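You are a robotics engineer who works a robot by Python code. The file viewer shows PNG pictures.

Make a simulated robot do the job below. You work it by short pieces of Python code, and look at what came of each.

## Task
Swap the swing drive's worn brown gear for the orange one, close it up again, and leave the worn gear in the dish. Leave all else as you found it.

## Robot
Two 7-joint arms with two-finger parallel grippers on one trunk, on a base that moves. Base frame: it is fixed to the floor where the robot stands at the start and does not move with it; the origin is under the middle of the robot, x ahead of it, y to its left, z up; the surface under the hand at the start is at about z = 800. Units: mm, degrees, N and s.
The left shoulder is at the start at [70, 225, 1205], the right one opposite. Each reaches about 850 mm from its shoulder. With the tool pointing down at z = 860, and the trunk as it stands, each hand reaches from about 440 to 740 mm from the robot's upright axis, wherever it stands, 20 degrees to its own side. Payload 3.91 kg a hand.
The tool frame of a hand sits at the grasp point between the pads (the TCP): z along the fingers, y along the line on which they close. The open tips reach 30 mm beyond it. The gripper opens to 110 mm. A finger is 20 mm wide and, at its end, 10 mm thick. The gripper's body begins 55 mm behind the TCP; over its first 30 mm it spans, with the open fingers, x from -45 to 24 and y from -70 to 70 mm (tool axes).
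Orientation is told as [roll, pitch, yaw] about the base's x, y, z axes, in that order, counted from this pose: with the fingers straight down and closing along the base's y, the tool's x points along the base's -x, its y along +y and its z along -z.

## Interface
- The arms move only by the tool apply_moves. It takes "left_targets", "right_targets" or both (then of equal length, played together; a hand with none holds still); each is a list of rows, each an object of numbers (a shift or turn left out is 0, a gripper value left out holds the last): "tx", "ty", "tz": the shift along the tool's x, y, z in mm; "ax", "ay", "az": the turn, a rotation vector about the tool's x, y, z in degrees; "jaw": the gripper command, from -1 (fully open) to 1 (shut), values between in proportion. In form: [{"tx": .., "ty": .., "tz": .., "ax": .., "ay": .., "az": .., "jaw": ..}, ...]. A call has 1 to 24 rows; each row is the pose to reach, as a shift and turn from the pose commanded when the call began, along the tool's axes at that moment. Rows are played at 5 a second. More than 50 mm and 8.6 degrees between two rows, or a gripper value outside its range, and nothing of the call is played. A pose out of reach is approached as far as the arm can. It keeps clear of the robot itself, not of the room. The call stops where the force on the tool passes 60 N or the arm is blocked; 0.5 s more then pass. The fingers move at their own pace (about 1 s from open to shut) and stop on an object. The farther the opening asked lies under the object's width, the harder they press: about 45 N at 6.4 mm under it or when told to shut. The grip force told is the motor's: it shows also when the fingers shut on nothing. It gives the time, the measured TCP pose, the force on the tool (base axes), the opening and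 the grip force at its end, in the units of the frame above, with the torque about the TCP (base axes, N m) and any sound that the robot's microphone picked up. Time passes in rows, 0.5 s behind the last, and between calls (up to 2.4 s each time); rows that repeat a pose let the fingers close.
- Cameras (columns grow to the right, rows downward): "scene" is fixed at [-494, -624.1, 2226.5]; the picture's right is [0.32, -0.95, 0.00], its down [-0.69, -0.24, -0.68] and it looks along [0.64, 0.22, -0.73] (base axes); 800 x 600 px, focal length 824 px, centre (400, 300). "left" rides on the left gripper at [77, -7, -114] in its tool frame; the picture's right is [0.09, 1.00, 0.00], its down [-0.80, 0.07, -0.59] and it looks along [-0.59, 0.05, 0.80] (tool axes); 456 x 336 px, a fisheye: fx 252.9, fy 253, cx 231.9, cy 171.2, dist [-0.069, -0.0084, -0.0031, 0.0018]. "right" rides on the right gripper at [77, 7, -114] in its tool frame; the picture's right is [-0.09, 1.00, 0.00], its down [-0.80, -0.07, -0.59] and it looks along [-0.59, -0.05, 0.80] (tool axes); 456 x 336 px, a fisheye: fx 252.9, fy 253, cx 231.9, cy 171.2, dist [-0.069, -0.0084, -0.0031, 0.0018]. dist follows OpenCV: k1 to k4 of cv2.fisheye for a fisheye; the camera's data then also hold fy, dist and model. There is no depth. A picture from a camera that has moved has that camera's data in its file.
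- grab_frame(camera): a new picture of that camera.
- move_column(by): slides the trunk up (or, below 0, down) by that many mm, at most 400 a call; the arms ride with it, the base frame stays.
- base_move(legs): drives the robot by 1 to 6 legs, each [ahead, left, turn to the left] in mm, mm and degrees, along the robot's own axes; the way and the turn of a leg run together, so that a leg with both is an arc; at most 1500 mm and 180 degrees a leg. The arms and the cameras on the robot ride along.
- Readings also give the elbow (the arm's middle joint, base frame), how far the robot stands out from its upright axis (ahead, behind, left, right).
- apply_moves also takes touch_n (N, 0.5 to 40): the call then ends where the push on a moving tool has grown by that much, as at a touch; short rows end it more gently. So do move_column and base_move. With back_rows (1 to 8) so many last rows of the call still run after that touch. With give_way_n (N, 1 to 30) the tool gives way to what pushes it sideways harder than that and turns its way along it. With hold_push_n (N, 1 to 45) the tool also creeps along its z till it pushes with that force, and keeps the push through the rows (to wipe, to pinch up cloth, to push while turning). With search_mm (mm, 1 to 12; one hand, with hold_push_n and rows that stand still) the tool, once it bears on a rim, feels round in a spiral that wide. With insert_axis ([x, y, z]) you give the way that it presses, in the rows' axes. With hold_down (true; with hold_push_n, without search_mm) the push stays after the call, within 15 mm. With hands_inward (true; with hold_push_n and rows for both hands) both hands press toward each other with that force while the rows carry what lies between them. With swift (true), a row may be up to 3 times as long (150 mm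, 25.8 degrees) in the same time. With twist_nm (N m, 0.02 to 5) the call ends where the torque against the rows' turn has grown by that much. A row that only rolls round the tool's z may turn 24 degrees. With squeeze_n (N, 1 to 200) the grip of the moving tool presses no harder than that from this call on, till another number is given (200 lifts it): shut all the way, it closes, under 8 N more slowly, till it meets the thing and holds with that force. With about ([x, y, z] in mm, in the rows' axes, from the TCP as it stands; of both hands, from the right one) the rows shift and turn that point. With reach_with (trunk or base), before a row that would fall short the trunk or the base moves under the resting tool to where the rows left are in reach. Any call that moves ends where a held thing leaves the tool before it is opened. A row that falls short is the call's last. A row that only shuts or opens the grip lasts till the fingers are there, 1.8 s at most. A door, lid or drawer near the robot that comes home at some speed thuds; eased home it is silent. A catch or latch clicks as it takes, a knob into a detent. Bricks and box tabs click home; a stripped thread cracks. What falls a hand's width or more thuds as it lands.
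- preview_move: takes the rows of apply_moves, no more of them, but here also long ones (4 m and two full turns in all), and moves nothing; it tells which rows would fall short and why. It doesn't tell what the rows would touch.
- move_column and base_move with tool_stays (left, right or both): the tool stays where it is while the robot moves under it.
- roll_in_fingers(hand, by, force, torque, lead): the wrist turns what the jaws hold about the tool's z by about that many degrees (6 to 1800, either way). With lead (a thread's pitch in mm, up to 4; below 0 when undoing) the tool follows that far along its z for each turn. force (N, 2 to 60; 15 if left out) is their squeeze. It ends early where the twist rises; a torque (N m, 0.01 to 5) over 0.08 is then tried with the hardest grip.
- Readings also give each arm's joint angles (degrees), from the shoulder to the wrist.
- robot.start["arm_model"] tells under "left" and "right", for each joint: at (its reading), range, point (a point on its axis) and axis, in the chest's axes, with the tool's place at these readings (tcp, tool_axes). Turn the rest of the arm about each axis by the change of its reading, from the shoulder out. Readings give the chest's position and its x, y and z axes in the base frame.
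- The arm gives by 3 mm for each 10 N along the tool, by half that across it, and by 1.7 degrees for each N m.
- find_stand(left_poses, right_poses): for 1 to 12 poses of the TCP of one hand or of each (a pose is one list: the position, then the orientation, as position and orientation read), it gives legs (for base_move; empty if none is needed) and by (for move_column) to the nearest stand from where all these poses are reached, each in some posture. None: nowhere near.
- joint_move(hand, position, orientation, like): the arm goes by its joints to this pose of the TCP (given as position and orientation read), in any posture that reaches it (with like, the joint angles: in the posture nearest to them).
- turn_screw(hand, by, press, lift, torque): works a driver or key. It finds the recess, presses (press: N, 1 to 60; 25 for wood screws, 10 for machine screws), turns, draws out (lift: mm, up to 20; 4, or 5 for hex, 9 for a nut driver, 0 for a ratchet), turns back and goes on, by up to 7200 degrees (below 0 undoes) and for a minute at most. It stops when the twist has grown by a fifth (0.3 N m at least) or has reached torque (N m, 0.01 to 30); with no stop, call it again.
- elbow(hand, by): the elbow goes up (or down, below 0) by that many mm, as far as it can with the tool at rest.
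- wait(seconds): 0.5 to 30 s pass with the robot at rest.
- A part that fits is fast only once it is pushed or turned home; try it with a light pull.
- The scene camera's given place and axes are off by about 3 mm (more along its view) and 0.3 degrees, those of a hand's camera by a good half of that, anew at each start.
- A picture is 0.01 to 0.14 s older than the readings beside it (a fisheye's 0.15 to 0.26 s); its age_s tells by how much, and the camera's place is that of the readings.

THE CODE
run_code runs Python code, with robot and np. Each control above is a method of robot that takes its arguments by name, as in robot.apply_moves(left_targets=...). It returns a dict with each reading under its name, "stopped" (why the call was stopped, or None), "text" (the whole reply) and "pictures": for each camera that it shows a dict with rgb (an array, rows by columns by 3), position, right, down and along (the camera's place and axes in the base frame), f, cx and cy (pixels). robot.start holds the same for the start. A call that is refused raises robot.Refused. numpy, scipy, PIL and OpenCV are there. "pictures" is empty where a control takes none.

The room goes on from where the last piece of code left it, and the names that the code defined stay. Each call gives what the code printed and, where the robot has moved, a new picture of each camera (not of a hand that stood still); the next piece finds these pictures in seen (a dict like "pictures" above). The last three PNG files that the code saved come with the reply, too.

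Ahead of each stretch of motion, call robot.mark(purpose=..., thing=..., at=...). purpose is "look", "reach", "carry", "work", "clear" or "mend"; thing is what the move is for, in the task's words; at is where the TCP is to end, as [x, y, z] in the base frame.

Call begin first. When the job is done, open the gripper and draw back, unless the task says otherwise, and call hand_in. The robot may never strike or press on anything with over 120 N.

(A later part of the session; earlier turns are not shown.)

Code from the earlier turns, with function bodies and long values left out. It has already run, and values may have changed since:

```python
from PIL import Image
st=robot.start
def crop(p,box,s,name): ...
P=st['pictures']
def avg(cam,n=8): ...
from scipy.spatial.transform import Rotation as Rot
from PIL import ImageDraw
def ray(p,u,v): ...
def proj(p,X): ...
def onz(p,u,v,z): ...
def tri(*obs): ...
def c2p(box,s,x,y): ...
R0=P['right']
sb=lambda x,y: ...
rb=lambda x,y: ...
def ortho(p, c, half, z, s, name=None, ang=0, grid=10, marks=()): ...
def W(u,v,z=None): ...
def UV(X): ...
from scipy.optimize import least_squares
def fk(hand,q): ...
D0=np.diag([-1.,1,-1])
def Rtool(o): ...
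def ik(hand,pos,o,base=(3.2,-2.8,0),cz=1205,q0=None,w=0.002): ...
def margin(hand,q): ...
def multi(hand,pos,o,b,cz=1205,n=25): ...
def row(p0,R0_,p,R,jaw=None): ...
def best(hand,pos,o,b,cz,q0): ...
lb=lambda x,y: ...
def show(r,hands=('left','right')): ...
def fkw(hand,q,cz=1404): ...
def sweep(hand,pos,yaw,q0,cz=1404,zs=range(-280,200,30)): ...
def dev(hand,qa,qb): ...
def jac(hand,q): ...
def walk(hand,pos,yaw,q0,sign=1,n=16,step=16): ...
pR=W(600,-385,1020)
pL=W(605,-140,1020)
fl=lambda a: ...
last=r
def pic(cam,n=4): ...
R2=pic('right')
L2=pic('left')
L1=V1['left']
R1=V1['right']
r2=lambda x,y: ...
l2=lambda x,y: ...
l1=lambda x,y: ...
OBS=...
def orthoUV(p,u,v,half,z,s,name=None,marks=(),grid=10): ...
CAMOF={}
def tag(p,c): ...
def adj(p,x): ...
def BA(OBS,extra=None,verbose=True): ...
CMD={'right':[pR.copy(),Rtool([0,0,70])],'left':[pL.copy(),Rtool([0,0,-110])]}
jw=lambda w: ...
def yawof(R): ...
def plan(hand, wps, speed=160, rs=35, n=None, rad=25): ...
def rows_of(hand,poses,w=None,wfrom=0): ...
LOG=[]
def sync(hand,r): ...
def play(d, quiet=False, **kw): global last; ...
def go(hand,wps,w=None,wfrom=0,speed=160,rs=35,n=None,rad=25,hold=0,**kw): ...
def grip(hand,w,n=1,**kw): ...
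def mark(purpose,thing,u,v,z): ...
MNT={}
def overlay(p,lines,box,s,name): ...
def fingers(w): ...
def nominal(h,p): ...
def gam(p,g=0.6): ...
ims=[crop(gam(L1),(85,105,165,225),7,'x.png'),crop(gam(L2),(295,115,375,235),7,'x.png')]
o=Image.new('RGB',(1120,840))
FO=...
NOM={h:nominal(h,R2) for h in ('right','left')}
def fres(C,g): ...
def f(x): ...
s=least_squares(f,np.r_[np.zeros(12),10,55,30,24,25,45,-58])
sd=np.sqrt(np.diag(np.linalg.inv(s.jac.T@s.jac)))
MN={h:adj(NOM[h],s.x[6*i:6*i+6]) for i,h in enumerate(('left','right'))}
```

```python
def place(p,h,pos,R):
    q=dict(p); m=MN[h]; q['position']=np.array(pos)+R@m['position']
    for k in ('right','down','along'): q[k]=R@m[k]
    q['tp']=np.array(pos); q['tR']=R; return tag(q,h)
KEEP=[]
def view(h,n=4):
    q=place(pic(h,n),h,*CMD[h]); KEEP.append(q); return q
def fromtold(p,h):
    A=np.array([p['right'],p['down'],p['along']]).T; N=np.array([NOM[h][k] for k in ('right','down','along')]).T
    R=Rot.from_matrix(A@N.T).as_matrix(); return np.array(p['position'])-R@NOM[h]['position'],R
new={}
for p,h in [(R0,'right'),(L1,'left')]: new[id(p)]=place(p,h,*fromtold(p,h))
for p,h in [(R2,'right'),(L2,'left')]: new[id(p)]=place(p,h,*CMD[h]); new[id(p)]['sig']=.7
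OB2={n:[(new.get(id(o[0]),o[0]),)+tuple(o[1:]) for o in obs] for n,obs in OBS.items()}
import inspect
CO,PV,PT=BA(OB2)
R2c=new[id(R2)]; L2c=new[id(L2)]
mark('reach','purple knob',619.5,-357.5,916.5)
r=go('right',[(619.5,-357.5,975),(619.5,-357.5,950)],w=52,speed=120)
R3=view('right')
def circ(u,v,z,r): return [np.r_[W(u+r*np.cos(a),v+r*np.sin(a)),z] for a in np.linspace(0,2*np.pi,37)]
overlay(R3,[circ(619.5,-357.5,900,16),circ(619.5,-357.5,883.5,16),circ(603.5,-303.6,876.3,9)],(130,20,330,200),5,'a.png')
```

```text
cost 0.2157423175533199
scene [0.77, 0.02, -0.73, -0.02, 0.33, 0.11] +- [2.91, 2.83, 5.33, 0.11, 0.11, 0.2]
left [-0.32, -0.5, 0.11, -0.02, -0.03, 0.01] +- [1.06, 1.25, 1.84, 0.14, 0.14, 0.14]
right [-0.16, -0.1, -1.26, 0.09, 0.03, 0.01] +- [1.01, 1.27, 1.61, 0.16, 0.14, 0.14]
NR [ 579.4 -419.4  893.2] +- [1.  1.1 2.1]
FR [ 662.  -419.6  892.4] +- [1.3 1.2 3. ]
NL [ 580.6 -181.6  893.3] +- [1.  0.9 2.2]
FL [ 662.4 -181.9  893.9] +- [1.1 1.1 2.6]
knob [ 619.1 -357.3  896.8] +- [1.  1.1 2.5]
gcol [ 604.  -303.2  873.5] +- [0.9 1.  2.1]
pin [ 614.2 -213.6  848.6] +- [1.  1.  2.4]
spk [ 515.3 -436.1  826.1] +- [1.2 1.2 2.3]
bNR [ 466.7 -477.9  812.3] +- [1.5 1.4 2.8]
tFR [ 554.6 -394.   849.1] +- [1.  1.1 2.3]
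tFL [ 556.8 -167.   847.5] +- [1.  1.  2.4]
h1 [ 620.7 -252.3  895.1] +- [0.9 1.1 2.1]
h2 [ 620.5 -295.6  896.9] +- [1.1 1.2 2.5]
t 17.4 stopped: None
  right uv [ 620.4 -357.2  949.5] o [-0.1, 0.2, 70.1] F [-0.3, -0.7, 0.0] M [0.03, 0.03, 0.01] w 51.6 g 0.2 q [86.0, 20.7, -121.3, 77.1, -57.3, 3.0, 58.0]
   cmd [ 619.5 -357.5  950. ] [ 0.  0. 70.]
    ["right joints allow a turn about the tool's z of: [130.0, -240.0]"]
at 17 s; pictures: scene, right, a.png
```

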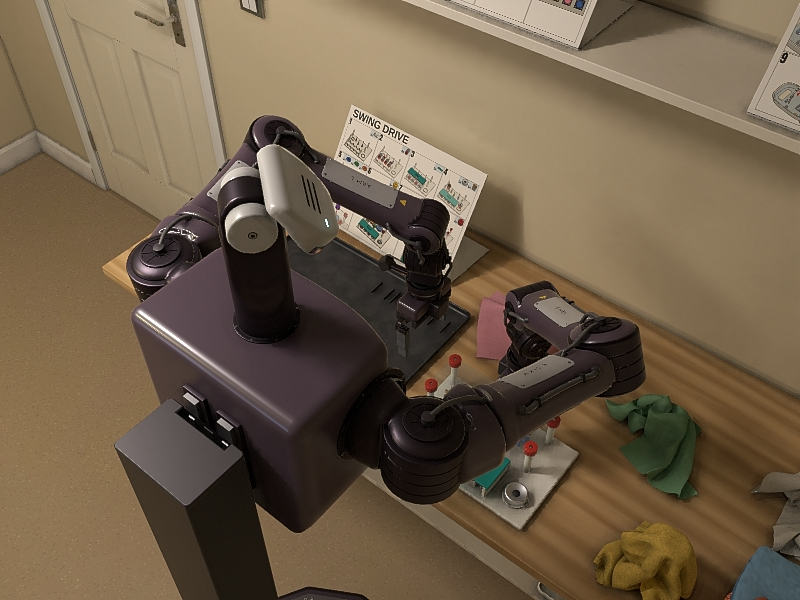

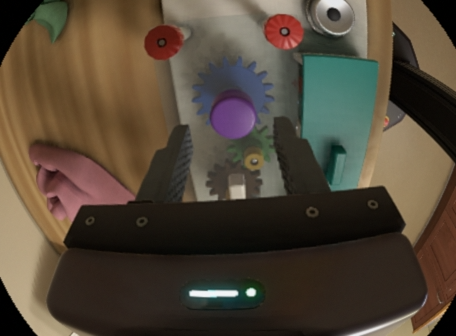

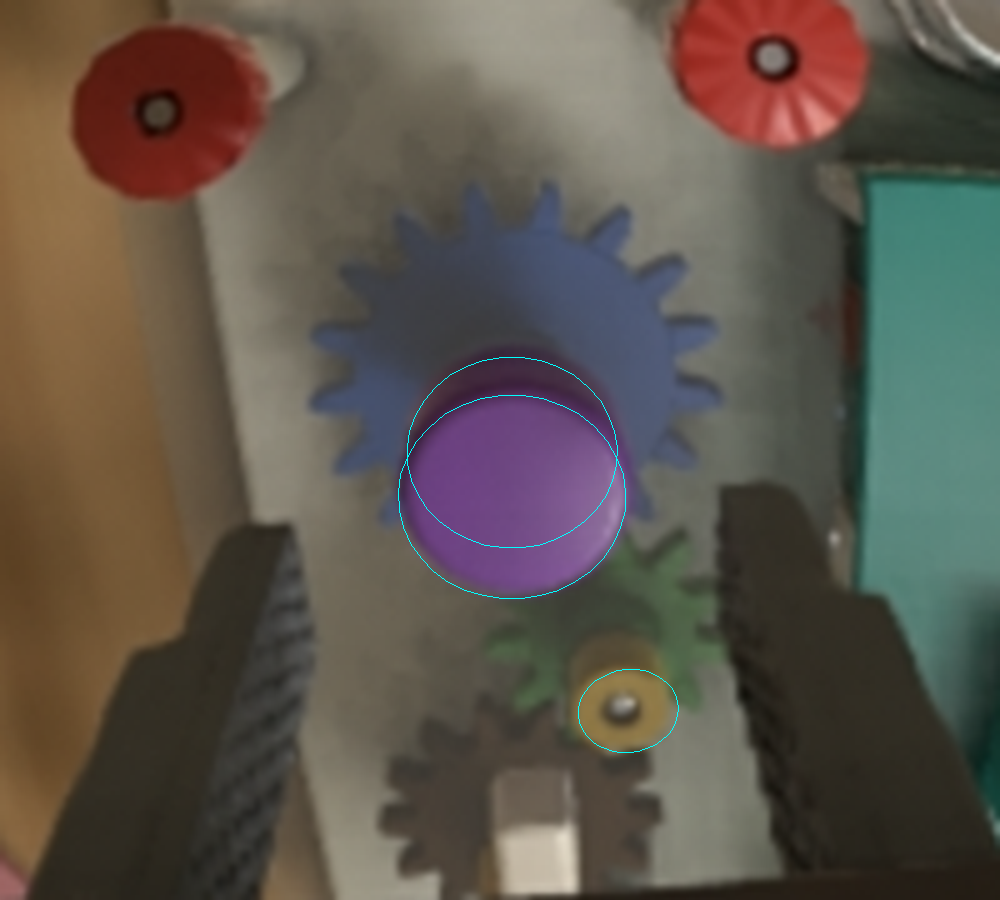

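```python
def BA(OBS,verbose=True):
    views=[]
    for o in OBS.values():
        for ob in o:
            if not any(ob[0] is v for v in views): views.append(ob[0])
    vi={id(v):i for i,v in enumerate(views)}; names=list(OBS); cams=['scene','left','right']
    X0=np.array([tri(*[o[:3] for o in OBS[n]])[0] for n in names])
    def un(x): return x[:18].reshape(3,6),x[18:18+6*len(views)].reshape(-1,6),x[18+6*len(views):].reshape(-1,3)
    sc=np.array([[3,3,6,.3,.3,.3],[.35,.5,1.,.1,.1,.08],[.35,.5,1.,.1,.1,.08]])
    def f(x):
        C,Vv,X=un(x); res=[(C/sc).ravel()]
        pv=[adj(v,C[cams.index(CAMOF[id(v)])]+Vv[i]) for i,v in enumerate(views)]
        for i,v in enumerate(views): res.append(Vv[i]/(np.array([.9,.9,.9,.13,.13,.13])*(0.01 if CAMOF[id(v)]=='scene' else v.get('sig',1))))
        for k,n in enumerate(names):
            for ob in OBS[n]: res.append((proj(pv[vi[id(ob[0])]],X[k])-np.array(ob[1:3]))/(0.35 if len(ob)<4 else ob[3]))
        return np.concatenate(res)
    s=least_squares(f,np.r_[np.zeros(18+6*len(views)),X0.ravel()],loss='soft_l1',f_scale=2)
    C,Vv,X=un(s.x); cov=np.linalg.inv(s.jac.T@s.jac); sd=un(np.sqrt(np.diag(cov)))
    if verbose:
        print('cost',2*s.cost/len(s.fun))
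        for i,c in enumerate(cams): print(c,C[i].round(2).tolist())
        for i,v in enumerate(views): print('  view',CAMOF[id(v)],Vv[i].round(2).tolist())
        for k,n in enumerate(names): print(n,UV(X[k]),'+-',sd[2][k])
    return dict(zip(cams,C)),{id(v):adj(v,C[cams.index(CAMOF[id(v)])]+Vv[i]) for i,v in enumerate(views)},dict(zip(names,X))
r3=lambda x,y:c2p((130,20),5,x,y); R3['sig']=.7
for n,a in [('NR',(773,58)),('FR',(159,112)),('knob',(513,492)),('gcol',(622,707)),('tFR',(866,180)),('h2',(535,828))]: OB2[n].append((R3,*r3(*a)))
CO,PV,PT=BA(OB2)
def edgepts(p,mask_fn,c,rmax,n=48):
    # sub-pixel outline of a colour blob along rays from pixel c
    from scipy.ndimage import map_coordinates
    M=mask_fn(np.asarray(p['rgb'],float)); out=[]
    for a in np.linspace(0,2*np.pi,n,endpoint=False):
        t=np.arange(0,rmax,.2); v=map_coordinates(M,[c[1]+t*np.sin(a),c[0]+t*np.cos(a)],order=1,mode='nearest')
        k=np.where((v[:-1]>0)&(v[1:]<=0))[0]
        if len(k): k=k[-1]; tt=t[k]+.2*v[k]/(v[k]-v[k+1]); out.append((c[0]+tt*np.cos(a),c[1]+tt*np.sin(a)))
    return np.array(out)
p=PV[id(R3)]
print('knob top rim',[UV(onz(p,*r3(*a),897)) for a in [(398,492),(628,492),(513,392),(513,598)]])
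for z in (876,878,880,882): print('knob bottom near rim',z,UV(onz(p,*r3(513,345),z)),'handle foot',UV(onz(p,*r3(533,770),z)))
```

```text
cost 0.34925543614907845
scene [0.68, -0.08, -0.13, -0.01, 0.35, 0.19]
left [-0.06, -0.22, 0.13, 0.01, -0.02, 0.02]
right [-0.02, 0.0, -0.81, 0.07, 0.02, -0.0]
  view scene [0.0, -0.0, -0.0, -0.0, 0.0, 0.0]
  view right [-0.22, -1.36, 0.72, 0.21, -0.0, 0.04]
  view right [-0.01, 0.36, -0.65, -0.04, -0.02, 0.02]
  view left [-0.62, -0.14, 0.79, -0.02, -0.08, 0.05]
  view right [0.07, 0.18, -0.05, 0.01, 0.04, -0.04]
  view left [0.08, -0.28, -0.31, 0.02, 0.02, -0.0]
NR [ 579.3 -419.2  893. ] +- [0.6 0.7 1.1]
FR [ 662.  -419.7  892.2] +- [0.8 0.8 1.9]
NL [ 580.8 -181.6  892.9] +- [0.7 0.7 1.2]
FL [ 662.7 -181.9  893.6] +- [0.8 0.8 1.5]
knob [ 619.2 -357.2  896.4] +- [0.6 0.7 1.3]
gcol [ 604.1 -303.   873.3] +- [0.6 0.7 1.1]
pin [ 614.3 -213.5  848.4] +- [0.7 0.7 1.3]
spk [ 515.3 -435.9  825.9] +- [0.8 0.8 1.4]
bNR [ 466.9 -477.6  811.9] +- [1.  1.  1.8]
tFR [ 554.7 -393.6  848.7] +- [0.7 0.7 1.2]
tFL [ 557.  -167.   847.1] +- [0.7 0.8 1.4]
h1 [ 620.9 -252.2  895. ] +- [0.7 0.8 1.1]
h2 [ 620.7 -295.4  896.7] +- [0.7 0.9 1.4]
knob top rim [array([ 635.5, -359.3,  897. ]), array([ 602.7, -356.4,  897. ]), array([ 617.8, -373.1,  897. ]), array([ 620.7, -340.3,  897. ])]
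knob bottom near rim 876 [ 617.8 -373.4  876. ] handle foot [ 621.2 -292.1  876. ]
knob bottom near rim 878 [ 617.7 -374.   878. ] handle foot [ 621.1 -293.6  878. ]
knob bottom near rim 880 [ 617.7 -374.6  880. ] handle foot [ 621.  -295.1  880. ]
knob bottom near rim 882 [ 617.6 -375.3  882. ] handle foot [ 620.9 -296.6  882. ]
at 17 s; pictures: none, as the robot has not moved
```

```python
KN=np.array([619.2,-357.0,914.0])
mark('reach','purple knob',*KN)
r=go('right',[KN],w=46,speed=60)
r=grip('right',0,squeeze_n=40)
Rk0=view('right'); Lk0=view('left')
mark('work','purple knob',KN[0],KN[1],KN[2]+5)
r=go('right',[KN+[0,0,5]],n=4,hold=2,touch_n=14)
Rk1=view('right'); Lk1=view('left')
def pair(a,b,box,s,name):
    i1=crop(a,box,s,name); i2=crop(b,box,s,name); o=Image.new('RGB',(i1.width*2,i1.height)); o.paste(i1,(0,0)); o.paste(i2,(i1.width,0)); o.save(name)
pair(Rk0,Rk1,(140,10,330,200),3.5,'a.png'); pair(Lk0,Lk1,(170,70,320,210),4,'b.png')
```

```text
t 18.8 stopped: None
  right uv [ 620.4 -357.3  914.5] o [0.3, 0.1, 70.1] F [0.3, 0.0, 0.1] M [-0.02, 0.03, -0.01] w 45.7 g 0.1 q [81.2, 17.6, -123.4, 70.7, -53.3, 3.0, 56.4]
   cmd [ 619.2 -357.   914. ] [ 0.  0. 70.]
    ["right joints allow a turn about the tool's z of: [140.0, -240.0]"]
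t 19.9 stopped: None
  right uv [ 619.2 -356.1  914.5] o [0.3, 0.0, 70.1] F [-0.7, -0.5, -0.7] M [0.19, 0.07, -0.04] w 32.7 g 39.2 q [81.2, 17.8, -123.3, 70.9, -53.3, 2.9, 56.4]
   cmd [ 619.2 -357.   914. ] [ 0.  0. 70.]
    ["right joints allow a turn about the tool's z of: [140.0, -240.0]"]
t 21.3 stopped: None
  right uv [ 619.9 -356.4  918. ] o [0.0, 0.2, 70.1] F [0.1, 0.5, -0.3] M [0.03, -0.03, -0.02] w 32.7 g 39.2 q [81.8, 18.2, -123.0, 71.9, -53.8, 2.5, 56.7]
   cmd [ 619.2 -357.   919. ] [ 0.  0. 70.]
    ["right joints allow a turn about the tool's z of: [140.0, -240.0]", 'heard: pop']
at 21 s; pictures: scene, right, a.png, b.png
```

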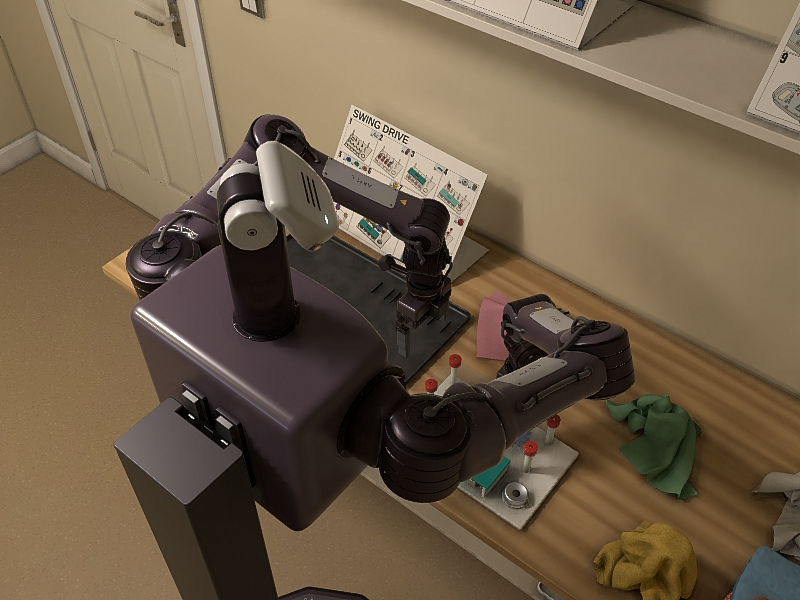

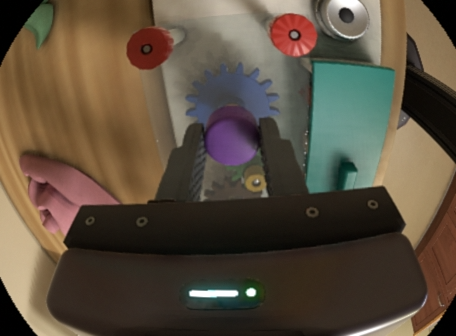

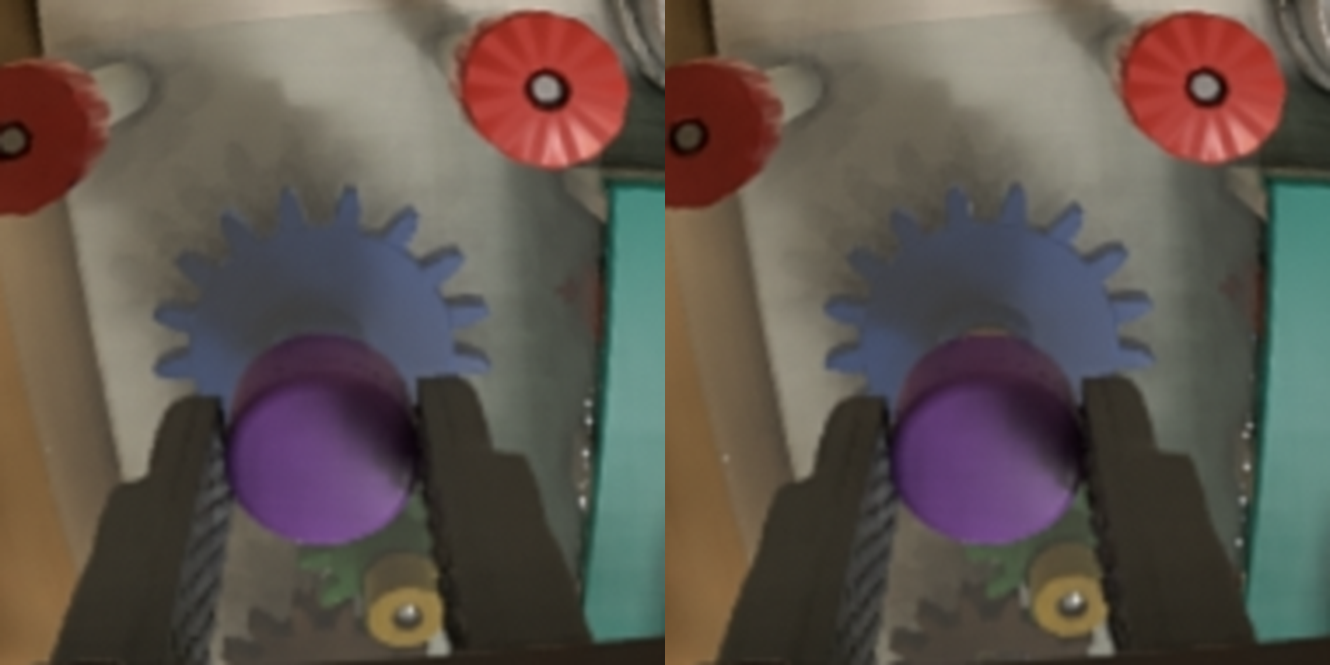

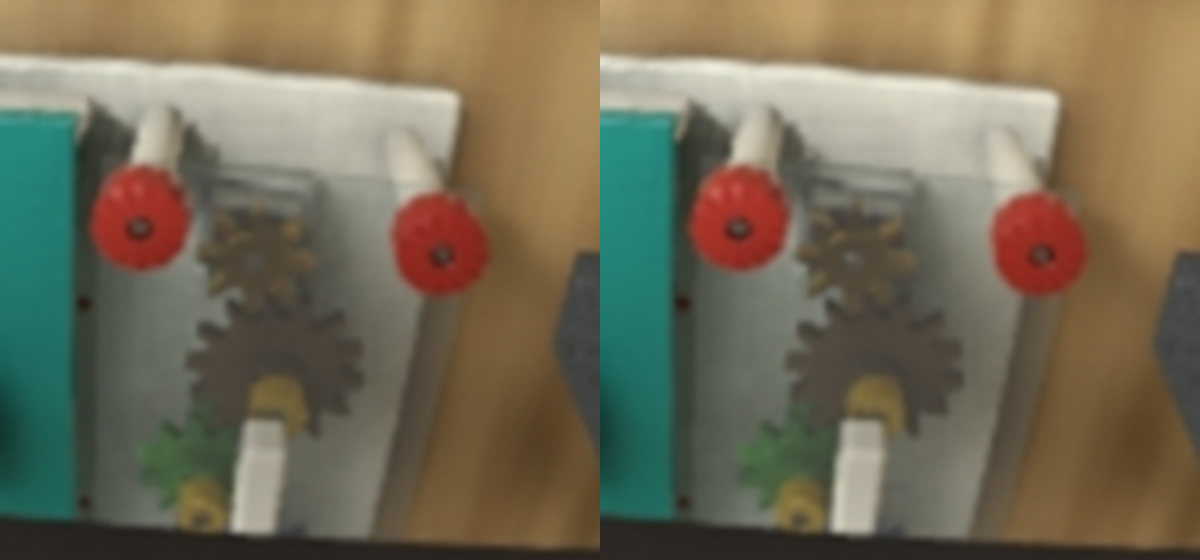

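```python
def touch(hand,dz,n_=3,f=3,**kw):
    # straight down by dz at most, till a touch; keeps the planned x, y and orientation
    p0,R=CMD[hand]; p0=p0.copy(); ps=[(p0-[0,0,dz*(i+1)/n_],R) for i in range(n_)]
    r=play({hand:(ps,None,0)},touch_n=f,**kw)
    if r['stopped']: CMD[hand]=[np.r_[p0[:2],r[hand+'_position'][2]],R]
    return r
PK={'knob':np.array([515.,-535.]),'NR':np.array([580.,-535.]),'FR':np.array([645.,-535.])}
mark('carry','purple knob',*PK['knob'],834)
r=go('right',[(KN[0],KN[1],965),(*PK['knob'],950),(*PK['knob'],845)],speed=170,rad=22)
r=touch('right',18,n_=8,f=3)
```

```text
t 25.2 stopped: None
  right uv [ 515.8 -534.5  846.1] o [-0.1, 0.2, 70.1] F [-0.5, -0.3, -0.3] M [0.0, 0.04, 0.0] w 32.7 g 39.5 q [69.4, 48.6, -121.0, 84.2, -42.3, -9.6, 35.2]
   cmd [ 515. -535.  845.] [ 0.  0. 70.]
    ["right joints allow a turn about the tool's z of: [150.0, -220.0]"]
t 27.1 stopped: stopped in row 7 (right hand): the force on the tool changed by as much as was asked; the commanded pose now lies on the row's line, as far along as the tool got
  right uv [ 514.4 -536.6  833. ] o [0.0, 0.1, 70.1] F [-0.7, 0.2, 0.3] M [0.02, 0.03, -0.03] w 32.7 g 39.0 q [67.7, 47.3, -120.9, 81.9, -41.0, -9.3, 34.7]
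   cmd [ 514.4 -536.6  833. ] [ 0.   0.1 70.1]
    ["right joints allow a turn about the tool's z of: [160.0, -220.0]", "stopped in row 7 (right hand): the force on the tool changed by as much as was asked; the commanded pose now lies on the row's line, as far along as the tool got"]
at 27 s; pictures: scene, right
```

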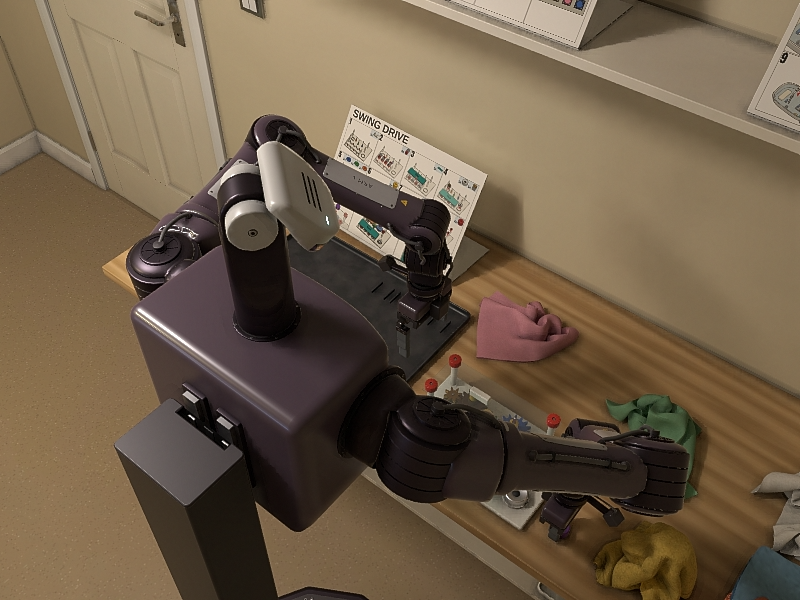

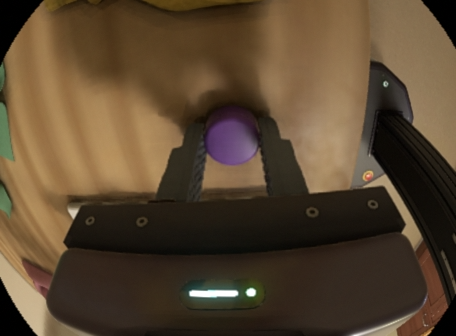

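```python
PKZ={'knob':CMD['right'][0][2]}; Rpk_knob=view('right')
mark('clear','purple knob',*PK['knob'],900)
r=grip('right',44,quiet=True)
NUT={'NR':np.array([579.4,-419.3]),'FR':np.array([662.0,-419.6]),'NL':np.array([580.6,-181.7]),'FL':np.array([662.6,-181.9])}
mark('reach','near right red nut',*NUT['NR'],913)
r=go('right',[(*PK['knob'],955),(*NUT['NR'],955),(*NUT['NR'],935)],speed=170,rad=30)
R4=view('right')
overlay(R4,[circ(*NUT['NR'],893,13.3),circ(*NUT['NR'],880.5,13.3),circ(*NUT['NR'],893,2.5),circ(619.2,-357,893,2.5)],(130,60,330,210),6,'a.png')
```

```text
t 30.5 stopped: None
  right uv [ 580.  -418.9  935. ] o [0.0, 0.1, 70.1] F [0.4, -0.2, -0.1] M [-0.01, 0.0, 0.01] w 44.0 g 0.2 q [79.0, 35.3, -113.5, 86.2, -59.5, -7.4, 50.5]
   cmd [ 579.4 -419.3  935. ] [ 0.  0. 70.]
    ["right joints allow a turn about the tool's z of: [130.0, -240.0]"]
at 31 s; pictures: scene, right, a.png
```

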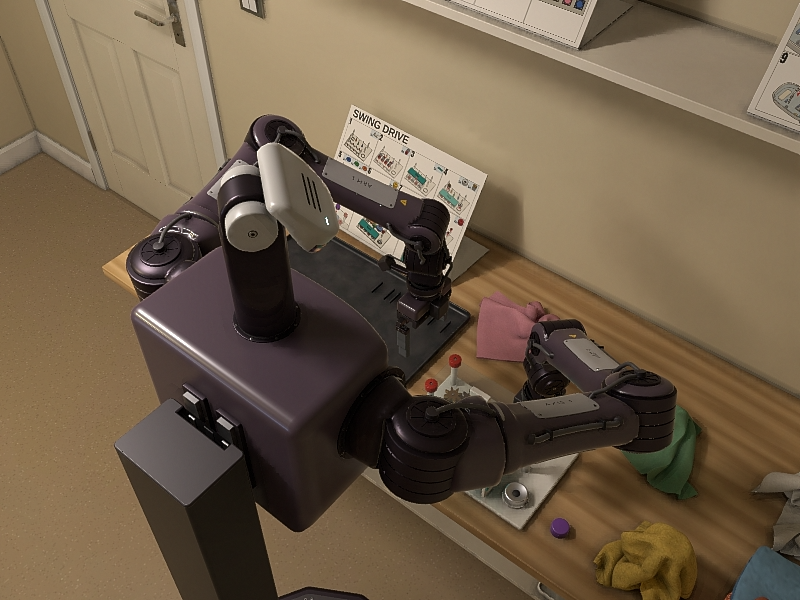

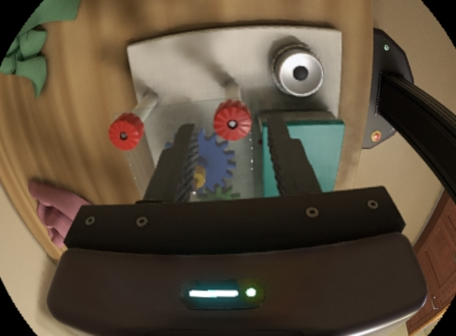

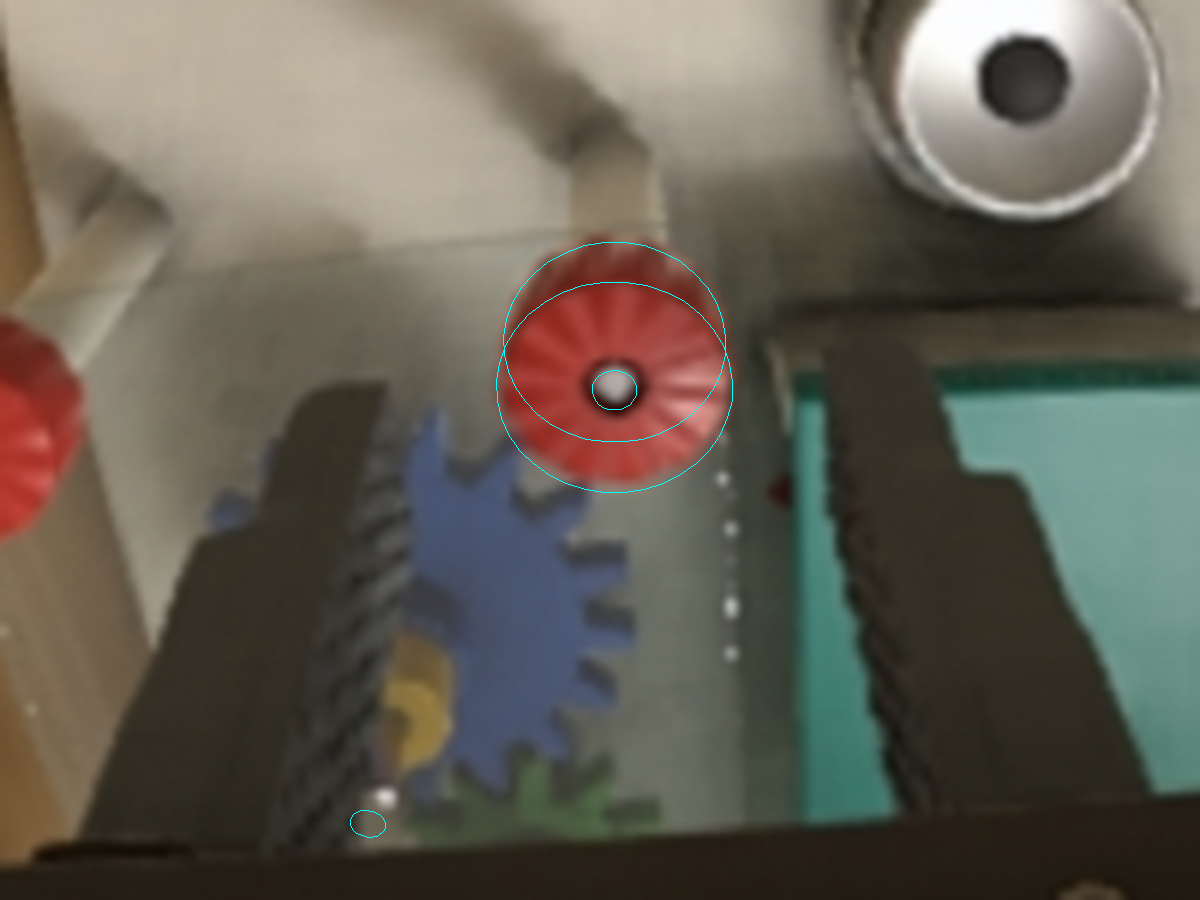

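```python
NUT['NR']=np.array([579.4,-419.6]); ZN=912.5
r=go('right',[(*NUT['NR'],ZN)],w=38,speed=50)
r=grip('right',0,n=2,squeeze_n=35)
Rn0=view('right'); Ln0=view('left')
def spin(hand,deg,lead,step=20,hold=3,**kw):
    # deg>0: counter-clockwise from above (undo)
    p0,R=CMD[hand]; p0=p0.copy(); y0=yawof(R)[2]; n=int(np.ceil(abs(deg)/step))+1
    s=np.r_[0.5,np.arange(1.5,n-1,1.),n-1]/(n-1)
    ps=[(p0+[0,0,lead*deg*t/360],Rtool([0,0,y0+deg*t])) for t in s]
    return play({hand:(ps+[ps[-1]]*hold,None,0)},**kw)
mark('work','near right red nut',*NUT['NR'],ZN+1)
r=spin('right',170,1.5,twist_nm=0.6)
Rn1=view('right'); Ln1=view('left')
pair(Rn0,Rn1,(170,85,300,200),5,'a.png'); pair(Ln0,Ln1,(170,70,320,210),4,'b.png')
```

```text
t 32.4 stopped: None
  right uv [ 579.6 -420.6  912.7] o [0.1, 0.2, 70.1] F [-0.1, -0.7, -0.1] M [0.0, 0.0, 0.02] w 37.9 g 0.0 q [76.3, 34.0, -114.2, 82.6, -57.1, -7.5, 48.6]
   cmd [ 579.4 -419.6  912.5] [ 0.  0. 70.]
    ["right joints allow a turn about the tool's z of: [140.0, -230.0]"]
t 34.2 stopped: None
  right uv [ 579.5 -420.8  912.8] o [0.1, 0.3, 70.2] F [1.6, 0.0, -0.4] M [0.15, 0.08, 0.03] w 24.8 g 28.3 q [76.3, 34.0, -114.2, 82.7, -57.2, -7.8, 48.7]
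   cmd [ 579.4 -419.6  912.5] [ 0.  0. 70.]
    ["right joints allow a turn about the tool's z of: [140.0, -230.0]"]
t 36.9 stopped: None
  right uv [ 580.8 -417.5  912. ] o [0.2, 0.2, -119.8] F [3.5, 0.7, -2.1] M [-0.01, -0.07, -0.02] w 24.8 g 28.2 q [81.7, 31.3, -123.9, 83.7, -50.9, -3.5, -116.9]
   cmd [ 579.4 -419.6  913.2] [   0.    0. -120.]
    ["right joints allow a turn about the tool's z of: [320.0, -70.0]"]
at 37 s; pictures: scene, right, a.png, b.png
```

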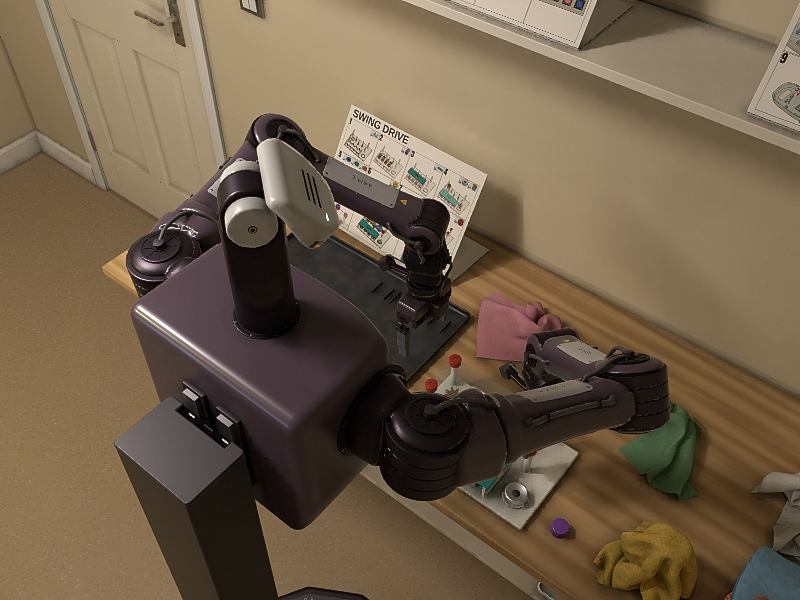

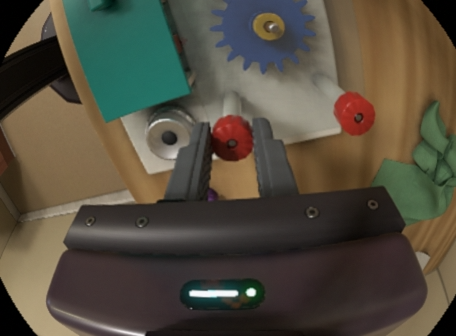

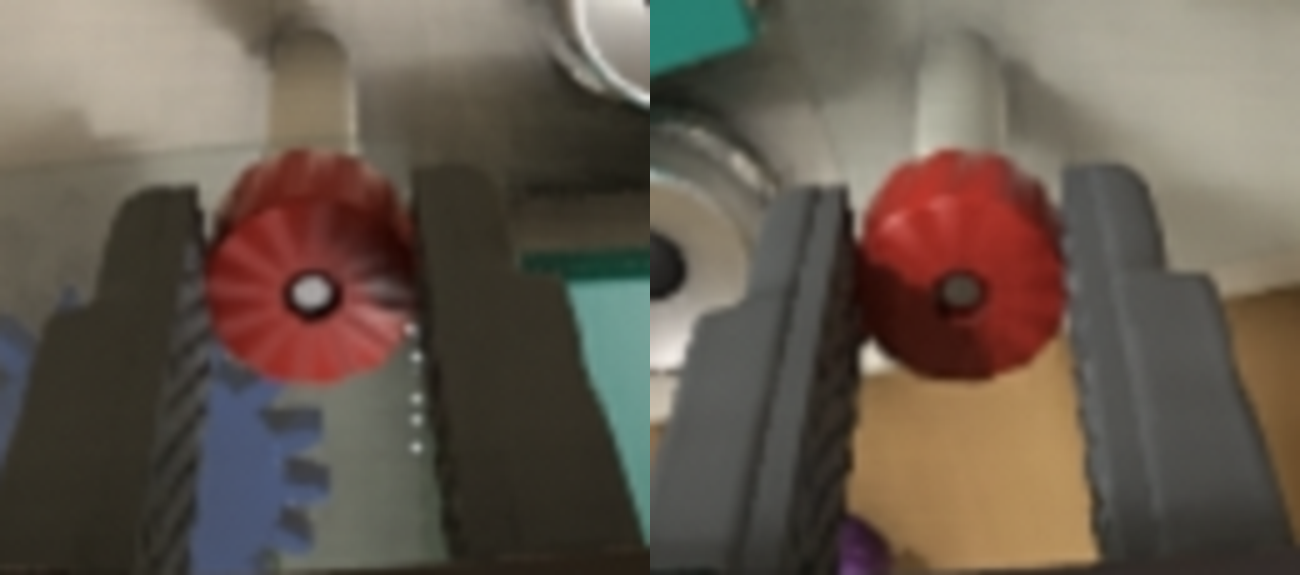

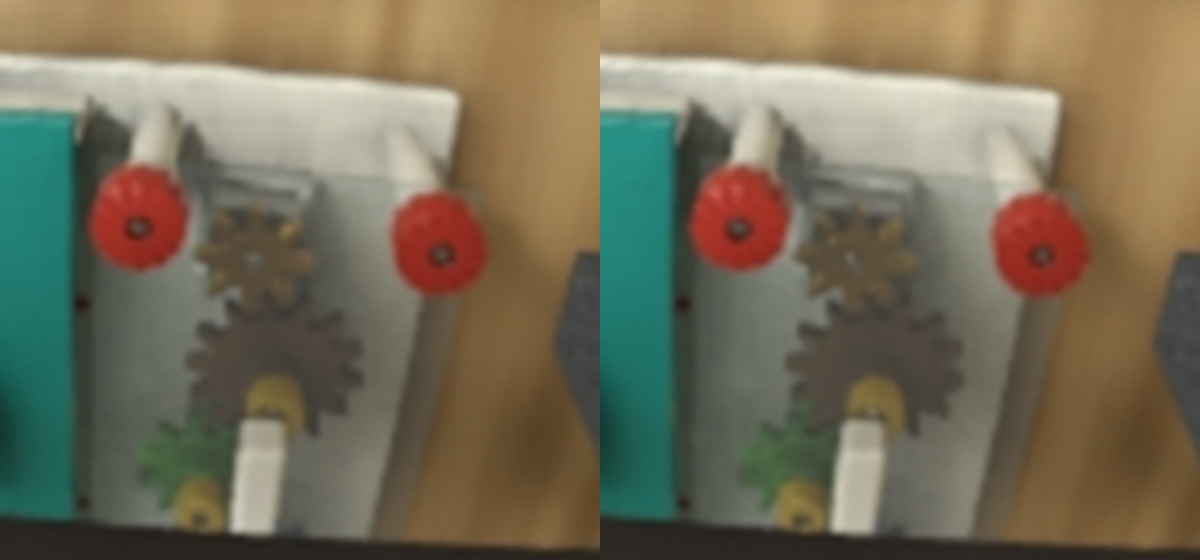

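```python
pair(gam(Rn0,.7),gam(Rn1,.7),(220,131,244,155),25,'a.png')
crop(gam(Rn1,.8),(200,0,390,150),6,'b.png')
print(last['text'])
```

```text
time_s: 36.9
left_position: [520.5, -338.3, 1019.9]
left_orientation: [-0.1, -0.1, -110.0]
left_ft_force: [0.3, -0.9, 0.7]
left_mean force: [0.36, -0.26, 0.22]
left_moment: [0.05, 0.02, 0.01]
left_width: 110.0
left_grasp_force: 0.0
left_joint angles: [93.4, 19.4, -118.9, 86.1, -62.2, 4.9, 67.3]
left_elbow: [467.7, -84.0, 1416.4]
right_position: [403.0, -591.0, 912.0]
right_orientation: [0.2, 0.2, -119.8]
right_ft_force: [3.5, 0.7, -2.1]
right_mean force: [3.56, 0.59, -4.0]
right_moment: [-0.01, -0.07, -0.02]
right_width: 24.8
right_grasp_force: 28.2
right_joint angles: [81.7, 31.3, -123.9, 83.7, -50.9, -3.5, -116.9]
right_elbow: [203.0, -706.1, 1357.6]
right joints allow a turn about the tool's z of: [320.0, -70.0]
trunk travel left (down, up): [-902.0, 38.0]
robot x, y, heading: [20.3, -250.8, -20.3]
stands out: [569.0, 265.0, 385.0, 448.0]
chest position: [29.5, -252.3, 1409.3]
chest axes: [[0.9385, -0.3453, -0.0056], [0.3453, 0.9385, 0.0003], [0.0052, -0.0022, 1.0]]
at 37 s; pictures: a.png, b.png
```

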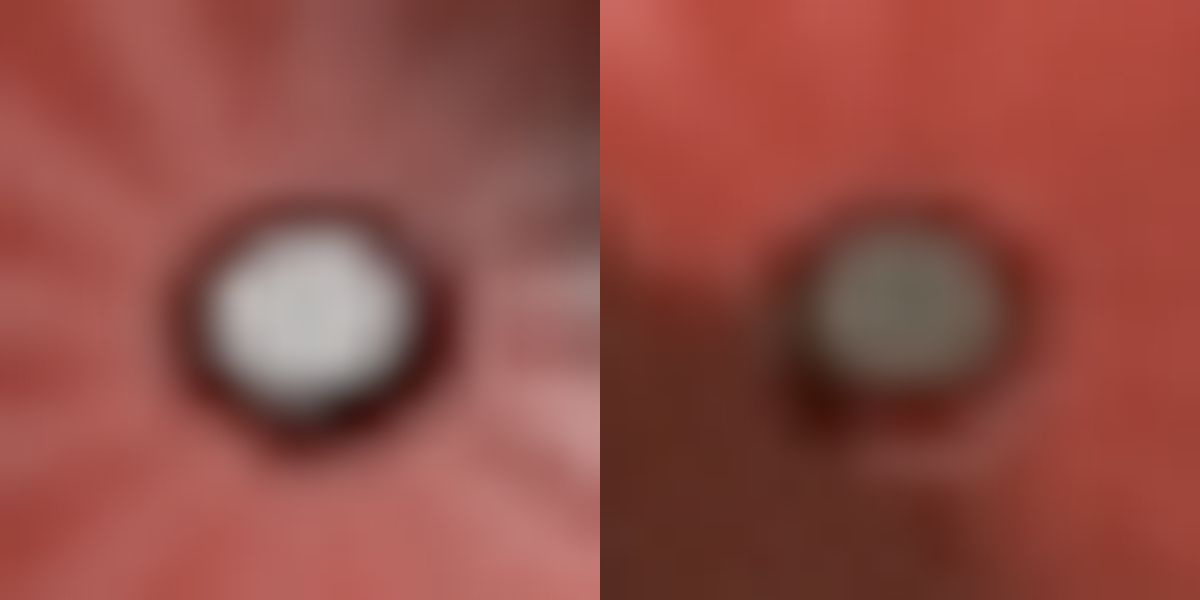

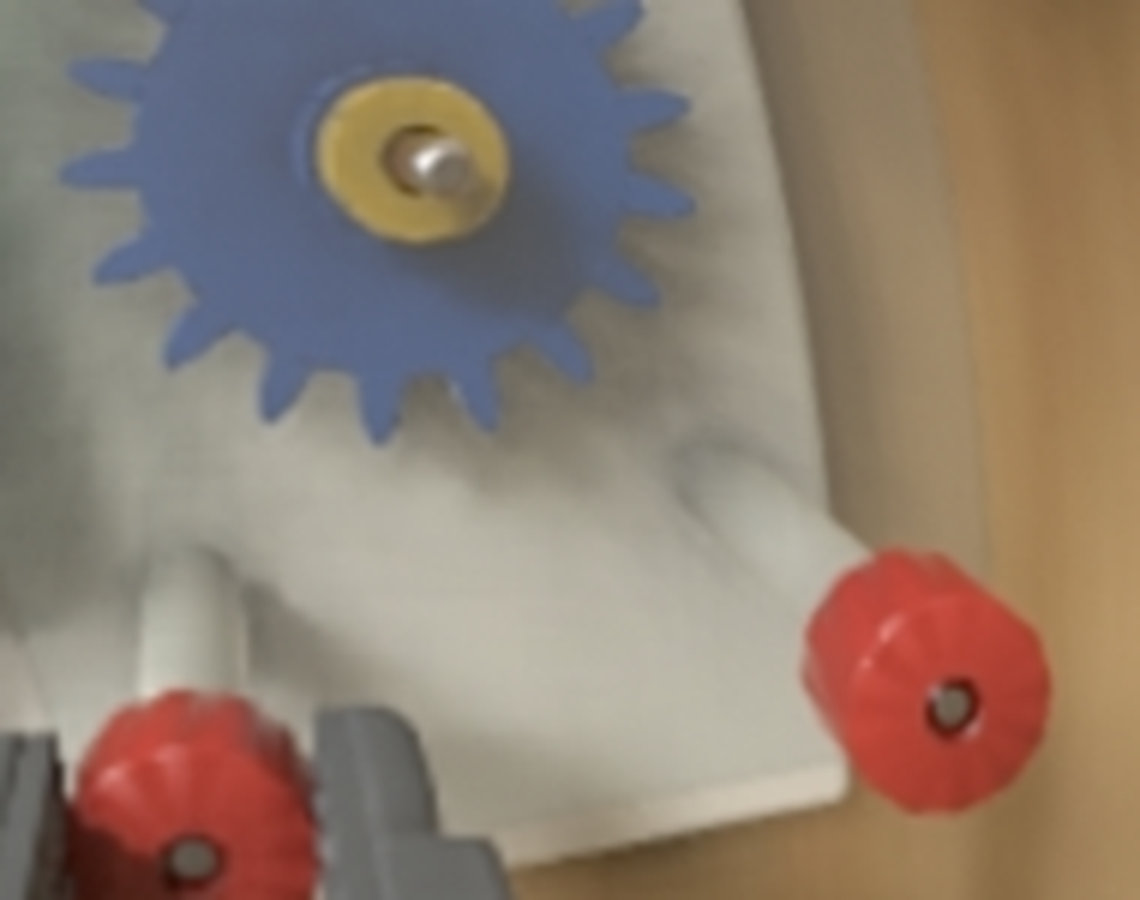

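```python
def show(r,hands=('left','right')):
    print('t',r.get('time_s'),'stopped:',r['stopped'])
    for h in hands:
        if h+'_position' in r:
            print(' ',h,'uv',UV(np.array(r[h+'_position'])),'o',r[h+'_orientation'],'F',r[h+'_ft_force'],'mean',r.get(h+'_mean force'),'M',r[h+'_moment'],'w',r[h+'_width'],'g',r[h+'_grasp_force'],'q',r.get(h+'_joint angles'))
mark('work','near right red nut',*NUT['NR'],ZN+4.7)
r=go('right',[(*NUT['NR'],ZN+4.7)],n=4,hold=3,touch_n=10)
Rn2=view('right'); Ln2=view('left')
pair(Rn1,Rn2,(170,85,300,200),5,'a.png'); pair(Ln1,Ln2,(170,70,320,210),4,'b.png')
```

```text
t 38.5 stopped: None
  right uv [ 578.2 -418.9  913.2] o [0.0, 0.3, -119.9] F [-0.9, 1.8, -11.5] mean [-0.09, 2.69, -10.98] M [0.03, -0.09, 0.03] w 24.8 g 28.6 q [81.7, 31.5, -123.9, 84.1, -50.9, -3.5, -116.8]
   cmd [ 579.4 -419.6  917.2] [   0.    0. -120.]
    ["right joints allow a turn about the tool's z of: [320.0, -70.0]"]
at 39 s; pictures: scene, a.png, b.png
```

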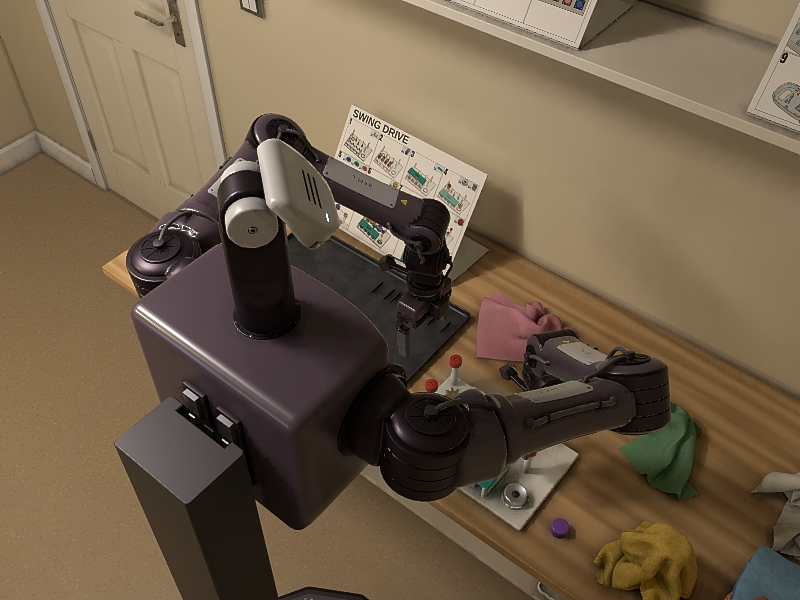

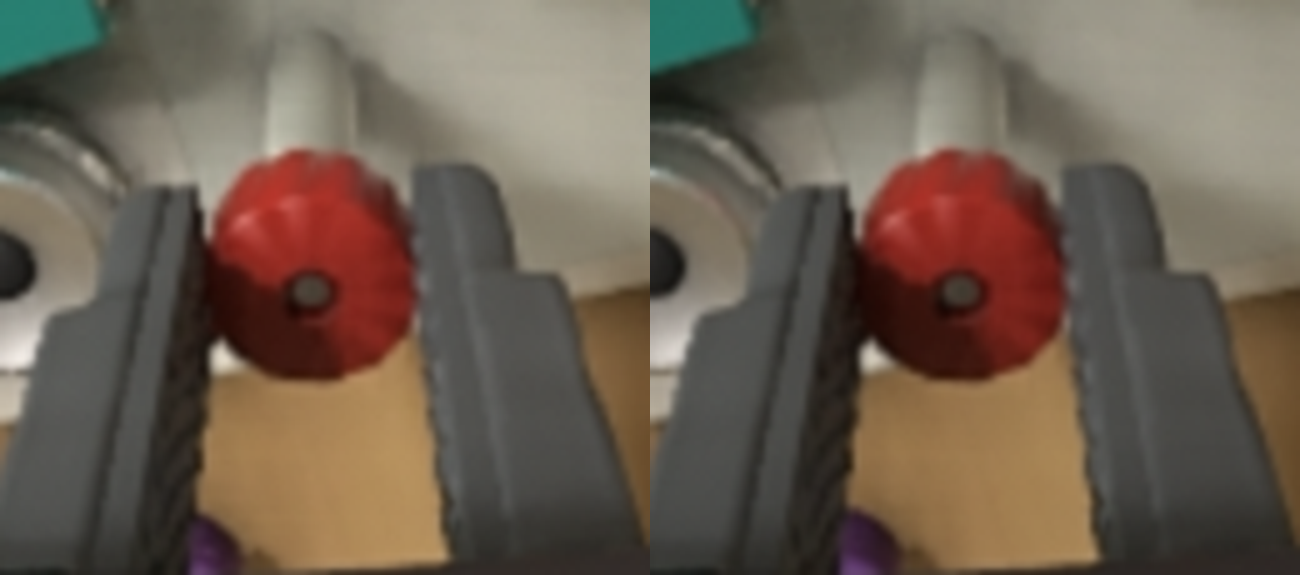

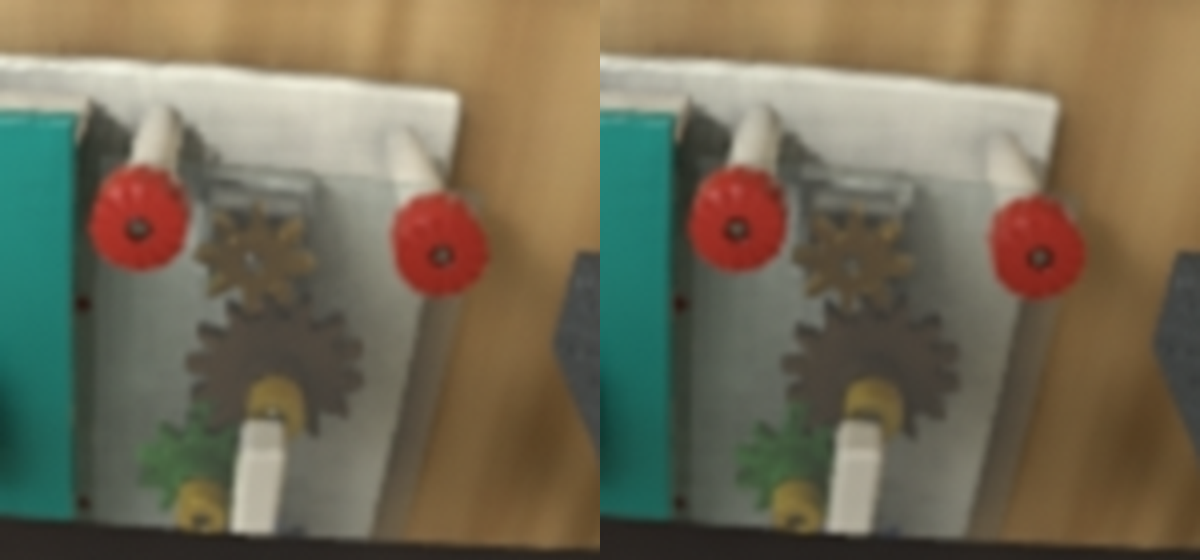

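```python
mark('work','near right red nut',*NUT['NR'],ZN+3)
r=go('right',[(*NUT['NR'],ZN+0.2)],n=3)
r=robot.roll_in_fingers(hand='right',by=-720,force=20,lead=-1.0); last=r
show(r,['right']); print(r['text'])
Rn3=pic('right')
pair(Rn2,Rn3,(170,85,300,200),5,'a.png')
```

```text
t 39.3 stopped: None
  right uv [ 578.2 -418.9  913.2] o [-0.1, 0.3, -120.0] F [-2.3, 2.0, 0.0] mean None M [0.03, -0.07, 0.03] w 24.8 g 28.6 q [81.6, 31.4, -123.9, 83.7, -50.9, -3.3, -116.9]
   cmd [ 579.4 -419.6  912.7] [   0.    0. -120.]
    ["right joints allow a turn about the tool's z of: [320.0, -70.0]"]
t 94.1 stopped: None
  right uv [ 577.7 -421.6  917. ] o [0.4, 0.1, -119.7] F [0.1, -0.1, 0.7] mean [0.42, 0.18, -0.17] M [0.0, 0.0, 0.03] w 39.0 g 0.0 q [69.5, 36.6, -103.6, 82.5, -61.6, -13.5, -126.0]
time_s: 94.1
left_position: [521.2, -337.4, 1019.1]
left_orientation: [-0.1, -0.1, -110.0]
left_ft_force: [0.0, -0.6, 0.2]
left_mean force: [0.1, -0.2, -0.12]
left_moment: [0.02, 0.03, 0.0]
left_width: 110.0
left_grasp_force: 0.1
left_joint angles: [93.4, 19.3, -119.0, 85.9, -62.2, 5.0, 67.2]
left_elbow: [467.7, -84.0, 1416.4]
right_position: [398.7, -593.8, 917.0]
right_orientation: [0.4, 0.1, -119.7]
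right_ft_force: [0.1, -0.1, 0.7]
right_mean force: [0.42, 0.18, -0.17]
right_moment: [0.0, 0.0, 0.03]
right_width: 39.0
right_grasp_force: 0.0
right_joint angles: [69.5, 36.6, -103.6, 82.5, -61.6, -13.5, -126.0]
right_elbow: [173.6, -718.9, 1317.2]
trunk travel left (down, up): [-904.0, 36.0]
robot x, y, heading: [20.3, -250.8, -20.3]
stands out: [569.0, 265.0, 385.0, 464.0]
chest position: [28.9, -252.6, 1408.4]
chest axes: [[0.9384, -0.3454, -0.0047], [0.3454, 0.9385, 0.0006], [0.0042, -0.0022, 1.0]]
fingers rolled: -720.0
strokes: 5
at 94 s; pictures: scene, right, a.png
```

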